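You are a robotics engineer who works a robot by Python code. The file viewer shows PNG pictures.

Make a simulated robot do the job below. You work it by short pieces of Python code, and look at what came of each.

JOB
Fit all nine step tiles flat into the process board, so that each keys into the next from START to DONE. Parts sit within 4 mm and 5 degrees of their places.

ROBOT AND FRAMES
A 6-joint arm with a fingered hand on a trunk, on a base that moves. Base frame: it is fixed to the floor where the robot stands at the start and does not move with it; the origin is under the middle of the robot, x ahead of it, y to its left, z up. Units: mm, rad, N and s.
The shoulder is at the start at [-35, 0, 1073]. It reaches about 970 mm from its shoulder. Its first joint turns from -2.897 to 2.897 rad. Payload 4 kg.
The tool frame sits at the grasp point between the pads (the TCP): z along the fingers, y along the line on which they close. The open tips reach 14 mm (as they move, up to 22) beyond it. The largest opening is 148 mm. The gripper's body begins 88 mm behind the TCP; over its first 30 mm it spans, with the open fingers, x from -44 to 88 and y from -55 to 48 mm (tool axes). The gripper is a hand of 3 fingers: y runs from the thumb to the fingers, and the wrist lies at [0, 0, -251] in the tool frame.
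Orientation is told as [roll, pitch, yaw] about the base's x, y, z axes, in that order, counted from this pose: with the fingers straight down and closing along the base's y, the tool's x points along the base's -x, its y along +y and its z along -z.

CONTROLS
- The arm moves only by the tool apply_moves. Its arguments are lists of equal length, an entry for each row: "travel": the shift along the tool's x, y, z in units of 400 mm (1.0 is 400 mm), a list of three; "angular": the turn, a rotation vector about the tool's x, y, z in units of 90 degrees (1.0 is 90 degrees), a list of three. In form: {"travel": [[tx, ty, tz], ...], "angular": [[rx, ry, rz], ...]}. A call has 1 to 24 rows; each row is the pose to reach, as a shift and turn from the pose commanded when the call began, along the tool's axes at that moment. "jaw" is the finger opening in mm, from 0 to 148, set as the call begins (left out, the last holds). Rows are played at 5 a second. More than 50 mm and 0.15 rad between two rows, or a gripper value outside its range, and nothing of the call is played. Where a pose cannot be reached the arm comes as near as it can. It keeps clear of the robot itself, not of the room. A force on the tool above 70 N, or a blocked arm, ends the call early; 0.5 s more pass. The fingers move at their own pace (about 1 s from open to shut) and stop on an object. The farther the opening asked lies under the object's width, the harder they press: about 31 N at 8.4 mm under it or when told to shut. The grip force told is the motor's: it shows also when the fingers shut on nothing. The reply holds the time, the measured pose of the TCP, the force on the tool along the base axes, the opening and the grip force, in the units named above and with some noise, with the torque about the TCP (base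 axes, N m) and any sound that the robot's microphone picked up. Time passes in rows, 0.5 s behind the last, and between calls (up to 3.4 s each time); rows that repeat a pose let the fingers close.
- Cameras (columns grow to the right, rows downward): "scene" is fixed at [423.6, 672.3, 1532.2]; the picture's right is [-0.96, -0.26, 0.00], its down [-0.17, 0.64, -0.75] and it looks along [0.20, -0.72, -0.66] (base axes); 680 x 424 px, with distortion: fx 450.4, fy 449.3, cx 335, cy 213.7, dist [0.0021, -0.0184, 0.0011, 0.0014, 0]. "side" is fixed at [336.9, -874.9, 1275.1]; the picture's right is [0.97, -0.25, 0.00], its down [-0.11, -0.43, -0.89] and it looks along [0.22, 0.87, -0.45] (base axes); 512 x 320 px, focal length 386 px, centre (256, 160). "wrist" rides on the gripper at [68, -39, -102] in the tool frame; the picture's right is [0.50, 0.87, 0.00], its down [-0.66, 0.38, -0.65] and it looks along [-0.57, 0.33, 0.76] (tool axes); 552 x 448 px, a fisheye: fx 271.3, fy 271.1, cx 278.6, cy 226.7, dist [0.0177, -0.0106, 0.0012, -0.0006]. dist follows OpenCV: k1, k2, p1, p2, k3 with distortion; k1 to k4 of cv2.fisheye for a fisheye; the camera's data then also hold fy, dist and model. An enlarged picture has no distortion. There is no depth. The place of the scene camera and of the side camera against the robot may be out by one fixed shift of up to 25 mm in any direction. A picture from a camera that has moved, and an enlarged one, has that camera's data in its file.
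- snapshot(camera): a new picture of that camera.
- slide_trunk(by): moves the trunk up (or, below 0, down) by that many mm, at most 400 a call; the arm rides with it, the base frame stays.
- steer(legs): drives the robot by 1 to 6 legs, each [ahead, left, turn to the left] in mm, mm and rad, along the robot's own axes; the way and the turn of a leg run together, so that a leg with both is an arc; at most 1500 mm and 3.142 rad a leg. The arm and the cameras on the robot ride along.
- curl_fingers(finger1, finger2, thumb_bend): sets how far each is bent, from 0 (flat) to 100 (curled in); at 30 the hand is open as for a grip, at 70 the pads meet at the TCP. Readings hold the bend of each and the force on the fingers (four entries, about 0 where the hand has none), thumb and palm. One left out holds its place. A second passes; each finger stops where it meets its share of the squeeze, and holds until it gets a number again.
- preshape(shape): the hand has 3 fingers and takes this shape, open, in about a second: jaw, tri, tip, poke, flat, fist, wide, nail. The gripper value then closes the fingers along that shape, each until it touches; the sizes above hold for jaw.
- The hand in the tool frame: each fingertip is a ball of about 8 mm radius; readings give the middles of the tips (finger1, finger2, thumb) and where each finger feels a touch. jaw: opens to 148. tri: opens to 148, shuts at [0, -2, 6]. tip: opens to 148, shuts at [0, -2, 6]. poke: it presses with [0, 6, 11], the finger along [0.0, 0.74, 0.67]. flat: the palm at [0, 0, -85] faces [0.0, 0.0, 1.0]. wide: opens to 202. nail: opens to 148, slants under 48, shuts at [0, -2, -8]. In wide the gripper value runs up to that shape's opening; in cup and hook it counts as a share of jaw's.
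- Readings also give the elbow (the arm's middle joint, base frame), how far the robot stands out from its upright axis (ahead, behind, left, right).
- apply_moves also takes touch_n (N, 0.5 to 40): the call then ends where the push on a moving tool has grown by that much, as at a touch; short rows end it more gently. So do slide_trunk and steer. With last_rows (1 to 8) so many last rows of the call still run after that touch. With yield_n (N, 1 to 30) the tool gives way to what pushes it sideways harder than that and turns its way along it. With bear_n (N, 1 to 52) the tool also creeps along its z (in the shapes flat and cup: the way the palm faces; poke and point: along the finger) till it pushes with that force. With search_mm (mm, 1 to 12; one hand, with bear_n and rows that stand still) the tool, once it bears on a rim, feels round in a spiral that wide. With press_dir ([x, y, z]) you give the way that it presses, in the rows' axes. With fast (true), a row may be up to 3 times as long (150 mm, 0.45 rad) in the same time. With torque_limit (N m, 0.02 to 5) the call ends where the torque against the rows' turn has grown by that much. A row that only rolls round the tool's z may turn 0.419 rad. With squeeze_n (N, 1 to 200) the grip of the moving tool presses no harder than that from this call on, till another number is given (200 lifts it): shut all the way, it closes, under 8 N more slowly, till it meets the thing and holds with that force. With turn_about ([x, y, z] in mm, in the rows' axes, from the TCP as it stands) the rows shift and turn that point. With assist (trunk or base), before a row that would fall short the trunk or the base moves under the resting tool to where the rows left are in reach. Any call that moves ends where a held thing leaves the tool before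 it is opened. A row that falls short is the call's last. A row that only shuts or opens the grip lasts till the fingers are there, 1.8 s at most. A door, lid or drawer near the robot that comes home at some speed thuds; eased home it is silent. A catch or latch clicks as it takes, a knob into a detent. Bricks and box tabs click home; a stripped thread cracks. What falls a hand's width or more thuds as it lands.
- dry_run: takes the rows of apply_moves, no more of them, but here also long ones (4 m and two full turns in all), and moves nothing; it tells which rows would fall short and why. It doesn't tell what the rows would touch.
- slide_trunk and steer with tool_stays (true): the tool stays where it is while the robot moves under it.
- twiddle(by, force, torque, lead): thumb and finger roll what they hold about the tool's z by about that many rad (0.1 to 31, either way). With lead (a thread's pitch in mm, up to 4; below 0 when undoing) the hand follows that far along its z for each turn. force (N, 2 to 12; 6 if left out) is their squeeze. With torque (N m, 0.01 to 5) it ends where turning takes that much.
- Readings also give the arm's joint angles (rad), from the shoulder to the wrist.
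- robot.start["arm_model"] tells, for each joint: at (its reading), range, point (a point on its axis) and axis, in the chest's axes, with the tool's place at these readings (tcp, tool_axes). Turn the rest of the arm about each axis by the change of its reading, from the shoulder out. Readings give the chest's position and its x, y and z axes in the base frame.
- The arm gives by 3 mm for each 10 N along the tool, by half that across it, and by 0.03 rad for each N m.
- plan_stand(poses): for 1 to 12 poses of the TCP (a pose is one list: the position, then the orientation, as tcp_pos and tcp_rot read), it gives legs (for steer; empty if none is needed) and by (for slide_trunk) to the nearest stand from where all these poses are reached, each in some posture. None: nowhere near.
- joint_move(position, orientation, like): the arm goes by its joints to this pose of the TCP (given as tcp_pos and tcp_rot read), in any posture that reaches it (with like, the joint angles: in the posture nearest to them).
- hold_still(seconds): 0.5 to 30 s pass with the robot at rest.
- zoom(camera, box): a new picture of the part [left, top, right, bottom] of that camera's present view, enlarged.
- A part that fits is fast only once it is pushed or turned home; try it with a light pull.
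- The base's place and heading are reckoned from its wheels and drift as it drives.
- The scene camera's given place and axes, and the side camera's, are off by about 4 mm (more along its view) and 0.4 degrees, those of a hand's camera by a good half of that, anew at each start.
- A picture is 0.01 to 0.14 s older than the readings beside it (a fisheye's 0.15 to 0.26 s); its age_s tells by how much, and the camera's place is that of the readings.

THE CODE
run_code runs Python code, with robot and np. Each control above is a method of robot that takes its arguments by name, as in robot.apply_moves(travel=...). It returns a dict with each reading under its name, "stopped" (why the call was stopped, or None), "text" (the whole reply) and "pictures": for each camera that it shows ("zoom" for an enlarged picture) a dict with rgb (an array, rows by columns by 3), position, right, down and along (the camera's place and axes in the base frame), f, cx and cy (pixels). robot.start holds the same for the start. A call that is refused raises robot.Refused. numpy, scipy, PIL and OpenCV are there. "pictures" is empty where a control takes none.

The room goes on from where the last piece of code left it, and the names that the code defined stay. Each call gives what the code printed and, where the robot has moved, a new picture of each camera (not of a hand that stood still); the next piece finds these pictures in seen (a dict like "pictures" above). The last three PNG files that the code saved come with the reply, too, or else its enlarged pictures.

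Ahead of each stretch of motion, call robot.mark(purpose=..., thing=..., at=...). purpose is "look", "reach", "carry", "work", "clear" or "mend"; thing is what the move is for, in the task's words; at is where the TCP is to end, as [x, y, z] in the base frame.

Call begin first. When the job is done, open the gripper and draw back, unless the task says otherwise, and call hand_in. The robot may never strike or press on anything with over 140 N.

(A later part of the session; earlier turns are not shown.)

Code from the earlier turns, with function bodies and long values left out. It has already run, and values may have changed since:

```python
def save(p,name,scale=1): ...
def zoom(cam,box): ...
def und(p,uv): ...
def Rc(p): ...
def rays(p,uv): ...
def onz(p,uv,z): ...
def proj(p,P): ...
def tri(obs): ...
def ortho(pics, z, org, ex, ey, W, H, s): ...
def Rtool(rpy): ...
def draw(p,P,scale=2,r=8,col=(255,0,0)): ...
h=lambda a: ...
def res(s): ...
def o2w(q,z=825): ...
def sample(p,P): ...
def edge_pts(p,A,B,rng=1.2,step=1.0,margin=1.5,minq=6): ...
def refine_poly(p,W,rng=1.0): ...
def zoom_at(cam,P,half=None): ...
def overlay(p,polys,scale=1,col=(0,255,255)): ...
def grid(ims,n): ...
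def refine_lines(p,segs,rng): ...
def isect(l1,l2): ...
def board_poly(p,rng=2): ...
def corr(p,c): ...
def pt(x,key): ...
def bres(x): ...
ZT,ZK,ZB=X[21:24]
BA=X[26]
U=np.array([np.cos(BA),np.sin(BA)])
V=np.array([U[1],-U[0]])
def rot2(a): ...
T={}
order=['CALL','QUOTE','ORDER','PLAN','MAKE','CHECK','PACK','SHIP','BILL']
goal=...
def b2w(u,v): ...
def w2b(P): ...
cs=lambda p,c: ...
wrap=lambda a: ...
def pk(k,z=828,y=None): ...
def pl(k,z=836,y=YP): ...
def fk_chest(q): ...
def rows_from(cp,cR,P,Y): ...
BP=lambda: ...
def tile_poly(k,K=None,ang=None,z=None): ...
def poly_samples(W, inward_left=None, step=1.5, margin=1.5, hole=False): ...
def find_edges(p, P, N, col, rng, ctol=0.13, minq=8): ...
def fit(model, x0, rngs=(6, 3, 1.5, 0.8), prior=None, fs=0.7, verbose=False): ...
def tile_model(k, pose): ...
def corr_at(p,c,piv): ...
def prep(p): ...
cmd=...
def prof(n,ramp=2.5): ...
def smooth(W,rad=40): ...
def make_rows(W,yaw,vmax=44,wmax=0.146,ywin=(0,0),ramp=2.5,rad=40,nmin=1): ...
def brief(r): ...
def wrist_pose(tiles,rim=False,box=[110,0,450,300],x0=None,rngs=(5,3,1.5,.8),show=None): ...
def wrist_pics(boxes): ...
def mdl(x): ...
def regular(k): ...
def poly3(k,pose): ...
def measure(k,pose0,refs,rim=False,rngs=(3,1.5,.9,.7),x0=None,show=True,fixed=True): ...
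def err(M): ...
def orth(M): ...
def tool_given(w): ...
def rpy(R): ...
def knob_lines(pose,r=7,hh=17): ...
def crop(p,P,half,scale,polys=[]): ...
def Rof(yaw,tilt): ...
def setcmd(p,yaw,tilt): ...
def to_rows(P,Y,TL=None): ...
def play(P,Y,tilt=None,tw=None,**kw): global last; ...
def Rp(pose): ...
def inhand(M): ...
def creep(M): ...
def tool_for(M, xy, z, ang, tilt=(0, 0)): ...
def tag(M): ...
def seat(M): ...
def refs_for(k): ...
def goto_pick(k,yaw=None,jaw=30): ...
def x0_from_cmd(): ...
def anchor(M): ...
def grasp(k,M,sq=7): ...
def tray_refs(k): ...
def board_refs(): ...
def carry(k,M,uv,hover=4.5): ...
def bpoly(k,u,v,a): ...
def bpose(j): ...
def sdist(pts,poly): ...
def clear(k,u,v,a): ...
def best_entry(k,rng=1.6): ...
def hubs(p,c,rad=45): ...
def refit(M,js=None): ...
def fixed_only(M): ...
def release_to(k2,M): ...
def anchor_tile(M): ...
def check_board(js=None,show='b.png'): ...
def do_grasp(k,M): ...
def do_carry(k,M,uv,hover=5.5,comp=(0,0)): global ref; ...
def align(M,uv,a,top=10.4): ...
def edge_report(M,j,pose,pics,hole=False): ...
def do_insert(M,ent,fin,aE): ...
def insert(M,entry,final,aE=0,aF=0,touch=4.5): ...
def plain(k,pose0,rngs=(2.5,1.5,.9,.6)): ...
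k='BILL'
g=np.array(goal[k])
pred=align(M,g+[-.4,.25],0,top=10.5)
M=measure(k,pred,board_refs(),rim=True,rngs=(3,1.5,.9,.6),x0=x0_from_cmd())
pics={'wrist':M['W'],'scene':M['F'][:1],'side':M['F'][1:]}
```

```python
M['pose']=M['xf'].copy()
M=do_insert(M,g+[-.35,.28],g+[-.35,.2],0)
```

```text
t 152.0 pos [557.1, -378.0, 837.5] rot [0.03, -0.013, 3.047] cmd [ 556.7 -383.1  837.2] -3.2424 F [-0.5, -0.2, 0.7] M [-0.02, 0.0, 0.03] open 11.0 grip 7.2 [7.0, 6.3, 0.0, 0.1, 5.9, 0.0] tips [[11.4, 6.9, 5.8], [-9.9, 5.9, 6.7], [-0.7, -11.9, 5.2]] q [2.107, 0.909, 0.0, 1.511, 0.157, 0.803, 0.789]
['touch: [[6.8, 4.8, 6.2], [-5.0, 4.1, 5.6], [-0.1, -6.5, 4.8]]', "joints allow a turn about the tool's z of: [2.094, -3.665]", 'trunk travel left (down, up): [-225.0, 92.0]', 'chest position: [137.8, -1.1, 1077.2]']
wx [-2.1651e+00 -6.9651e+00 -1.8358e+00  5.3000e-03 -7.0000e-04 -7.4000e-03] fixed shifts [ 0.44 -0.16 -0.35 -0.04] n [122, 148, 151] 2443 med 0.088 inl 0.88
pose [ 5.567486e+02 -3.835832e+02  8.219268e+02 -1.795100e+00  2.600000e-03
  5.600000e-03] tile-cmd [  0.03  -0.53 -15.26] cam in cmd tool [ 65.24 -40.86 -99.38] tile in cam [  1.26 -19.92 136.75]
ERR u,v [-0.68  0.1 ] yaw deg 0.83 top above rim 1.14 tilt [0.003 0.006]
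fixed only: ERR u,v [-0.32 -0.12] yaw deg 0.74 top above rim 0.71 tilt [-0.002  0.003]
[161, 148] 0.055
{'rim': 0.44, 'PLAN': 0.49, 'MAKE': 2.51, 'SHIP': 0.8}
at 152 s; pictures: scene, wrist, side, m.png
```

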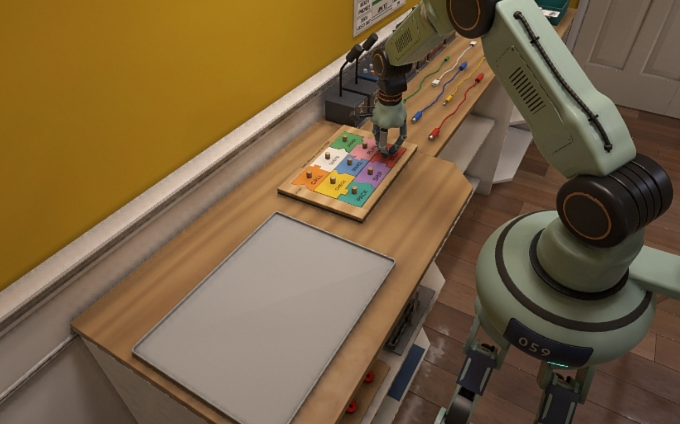

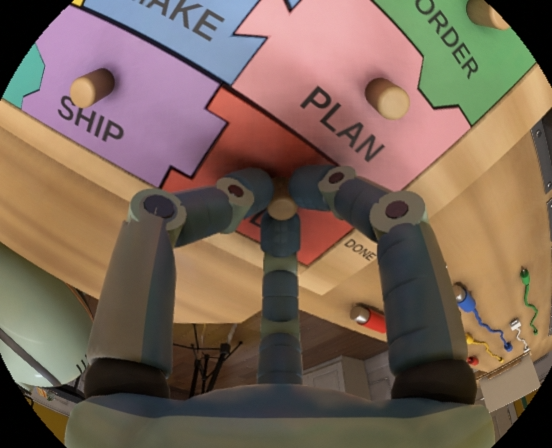

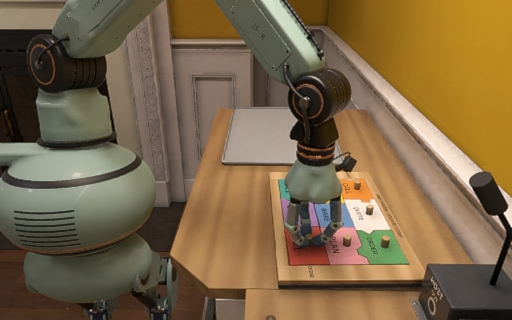

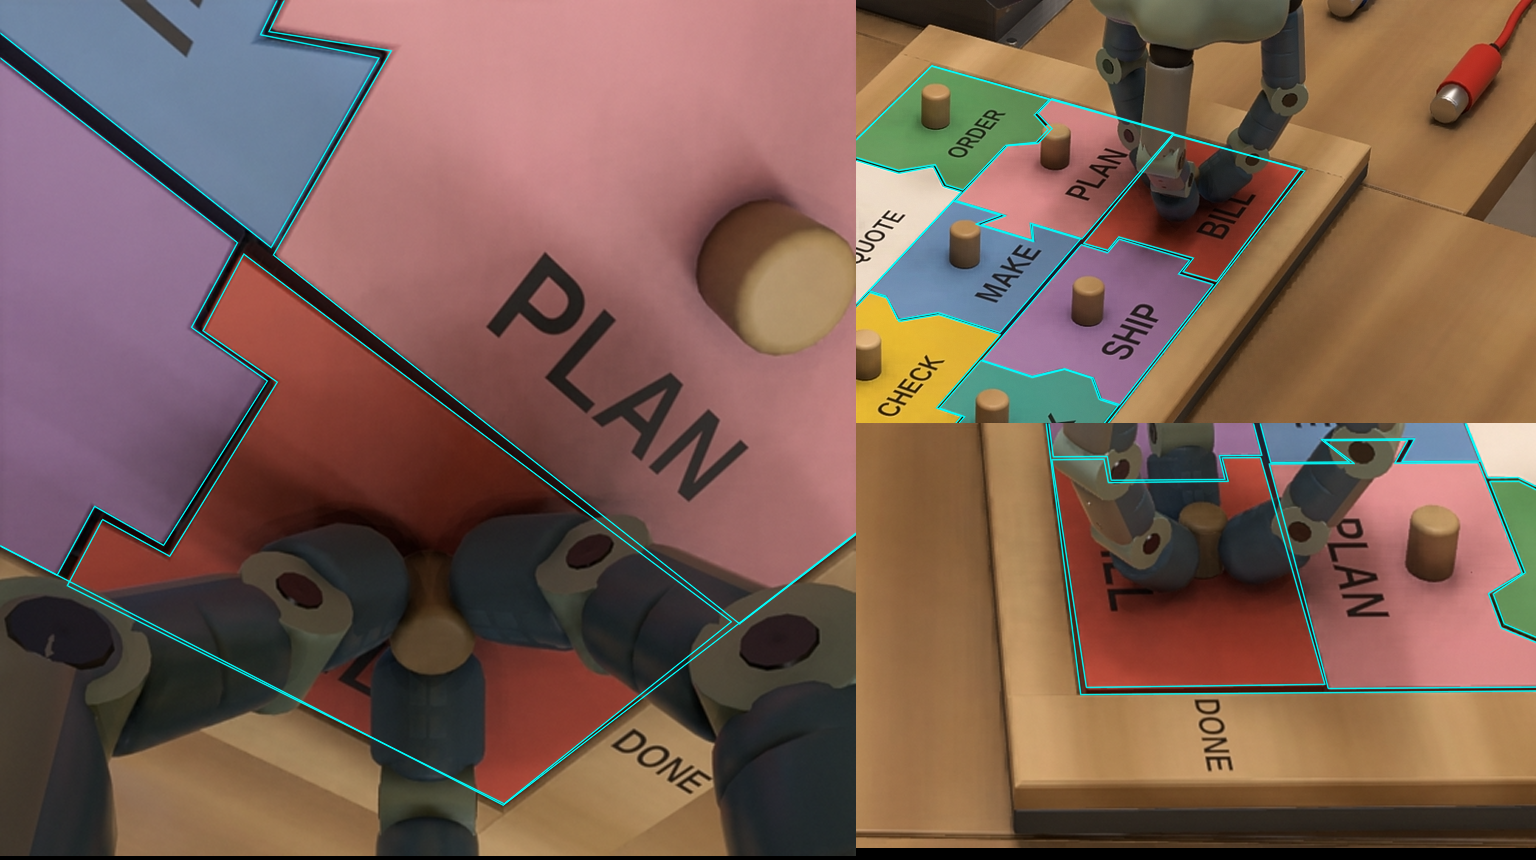

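```python
M['pose']=M['xf'].copy();seat(M)
p0=cmd['p'].copy();end=np.array([450.,-330,1020])
sv=dict(cmd);cmd['p']=p0+[0,0,1.2]
P,Y=make_rows([[*p0[:2],930],end],cmd['yaw'],rad=40,ramp=3.5,vmax=36);cmd.update(sv)
P=np.vstack([p0+[0,0,1.2],P]);Y=np.r_[cmd['yaw'],Y]
print(robot.dry_run(**dict(zip(('travel','angular'),to_rows(P,Y))))['text'].split('\n')[0])
robot.mark(purpose='clear',thing='BILL tile',at=end.tolist())
r=play(P,Y,tilt=[0,0],tw=np.r_[0,0,0,prof(len(P)-3,2)],jaw=44);brief(r)
xs=check_board(order)
Z1=[cs(zoom_at('scene',np.r_[b2w(u,v),ZB]),'scene') for u in (60,230) for v in (50,150)]
save(ortho(Z1,ZB+.8,b2w(-45,-30),U,V,380,260,3.5),'a.png')
zs=zoom('side',[262,165,432,290]);save(zs,'b.png',2.4)
zc=zoom('scene',[272,115,424,225]);save(zc,'c.png',2)
```

```text
every row is in reach
t 154.6 pos [448.8, -325.4, 1020.1] rot [-0.003, 0.004, 3.052] cmd [ 450. -330. 1020.] -3.2424 F [0.5, 0.6, 0.9] M [0.0, 0.03, 0.0] open 44.0 grip 0.2 [0.0, 0.0, 0.0, 0.1, 0.0, 0.0] tips [[25.8, 15.7, 4.6], [-26.0, 14.7, 6.4], [0.2, -30.6, 6.4]] q [2.257, 0.417, 0.0, 1.803, 0.157, 1.035, 0.663]
["joints allow a turn about the tool's z of: [2.269, -3.665]", 'trunk travel left (down, up): [-225.0, 92.0]', 'chest position: [137.9, -1.2, 1077.2]']
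CALL [167, 185] ERR u,v [-1.12 -0.51] yaw deg 0.02 top above rim 0.64 tilt [0.    0.013]
QUOTE [236, 236] ERR u,v [-1.11 -0.67] yaw deg 0.24 top above rim 0.56 tilt [0.002 0.001]
ORDER [198, 196] ERR u,v [-0.67 -0.73] yaw deg 0.03 top above rim 0.52 tilt [0.002 0.005]
PLAN [234, 239] ERR u,v [ 0.14 -0.74] yaw deg 0.03 top above rim 0.68 tilt [0.002 0.001]
MAKE [211, 188] ERR u,v [-0.22 -1.31] yaw deg 0.25 top above rim 0.92 tilt [ 0.002 -0.007]
CHECK [231, 220] ERR u,v [-0.05 -0.64] yaw deg -0.34 top above rim 0.74 tilt [-0.001  0.002]
PACK [198, 181] ERR u,v [-0.57 -0.47] yaw deg 0.02 top above rim 0.69 tilt [-0.     0.004]
SHIP [224, 218] ERR u,v [-1.63  0.06] yaw deg 0.13 top above rim 1.0 tilt [0.003 0.002]
BILL [226, 225] ERR u,v [-1.51 -0.42] yaw deg 0.22 top above rim 0.73 tilt [0.001 0.004]
at 155 s; pictures: scene, wrist, side, a.png, b.png, c.png
```

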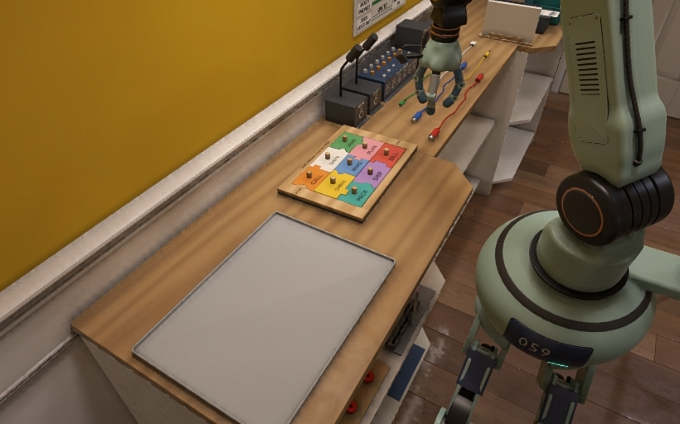

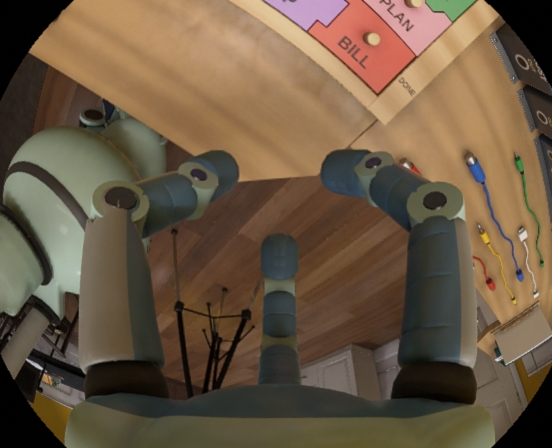

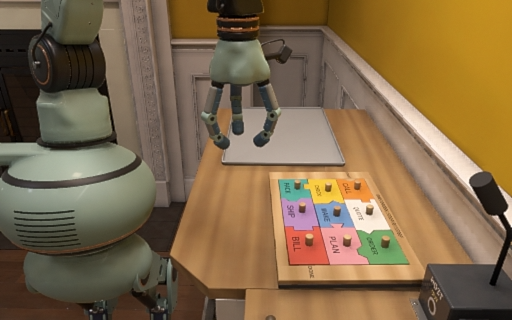

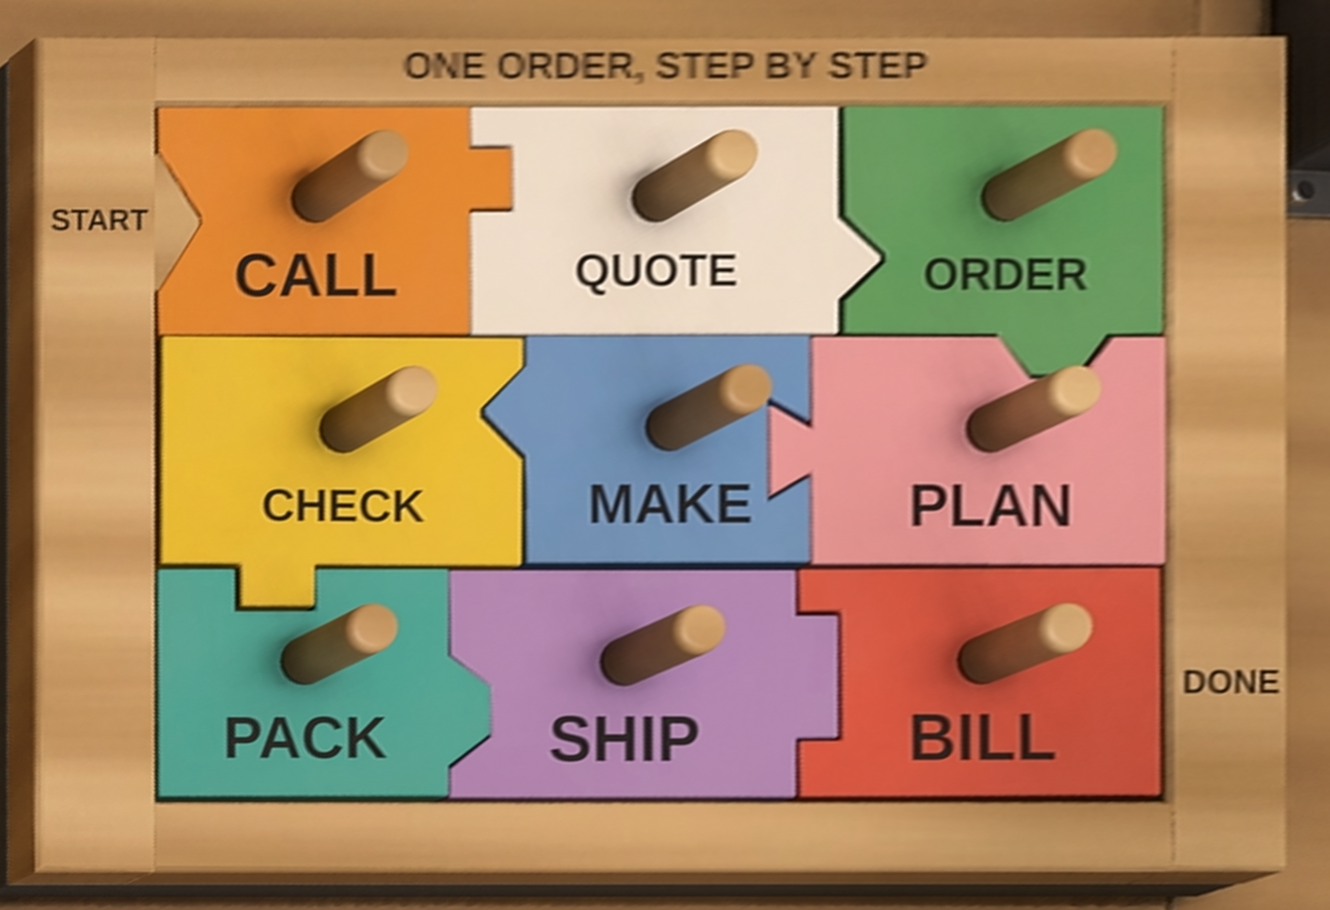

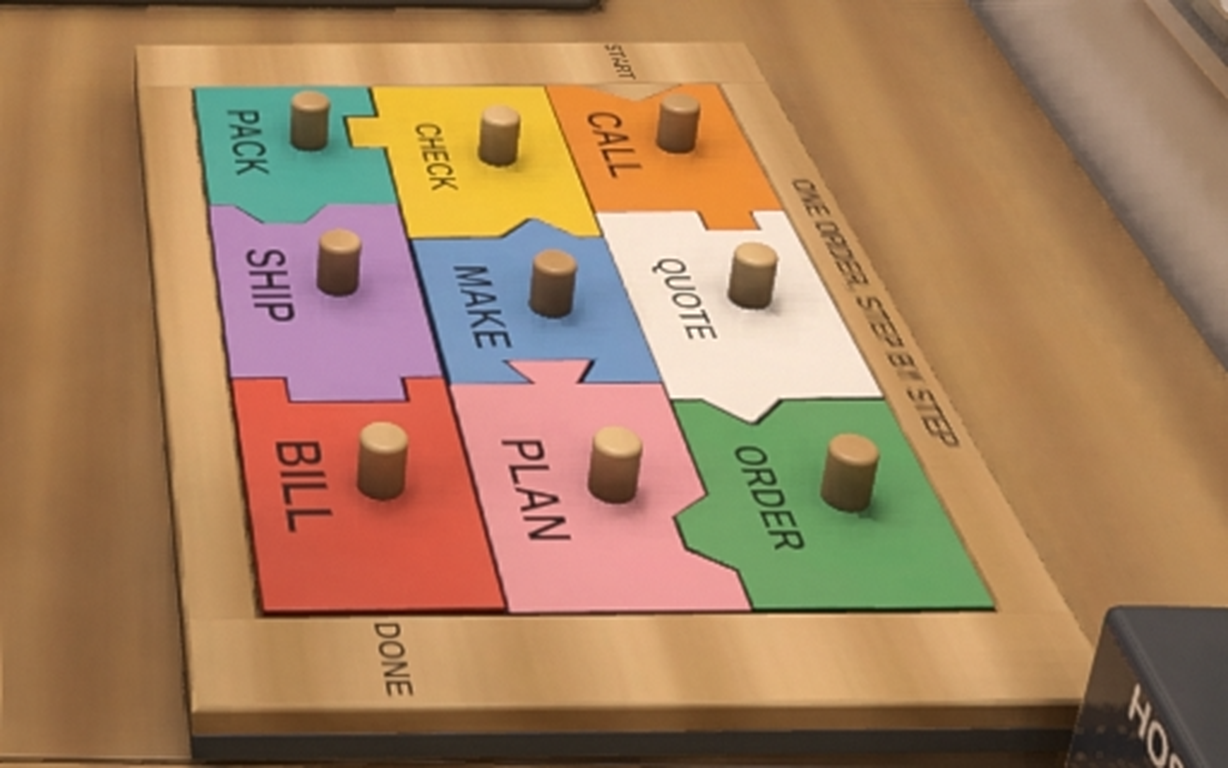

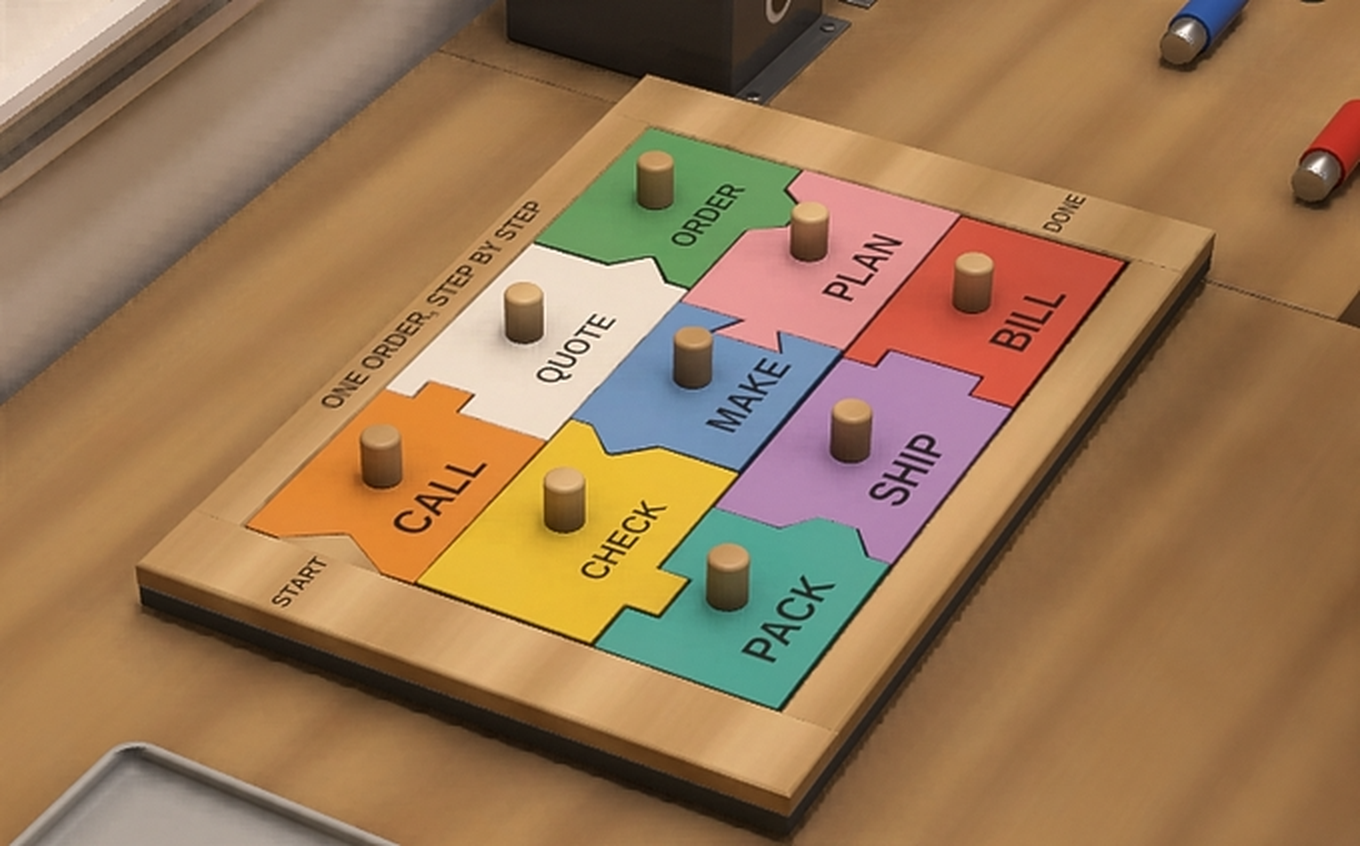

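Request:
hand_in()

```text
Handed in.
```

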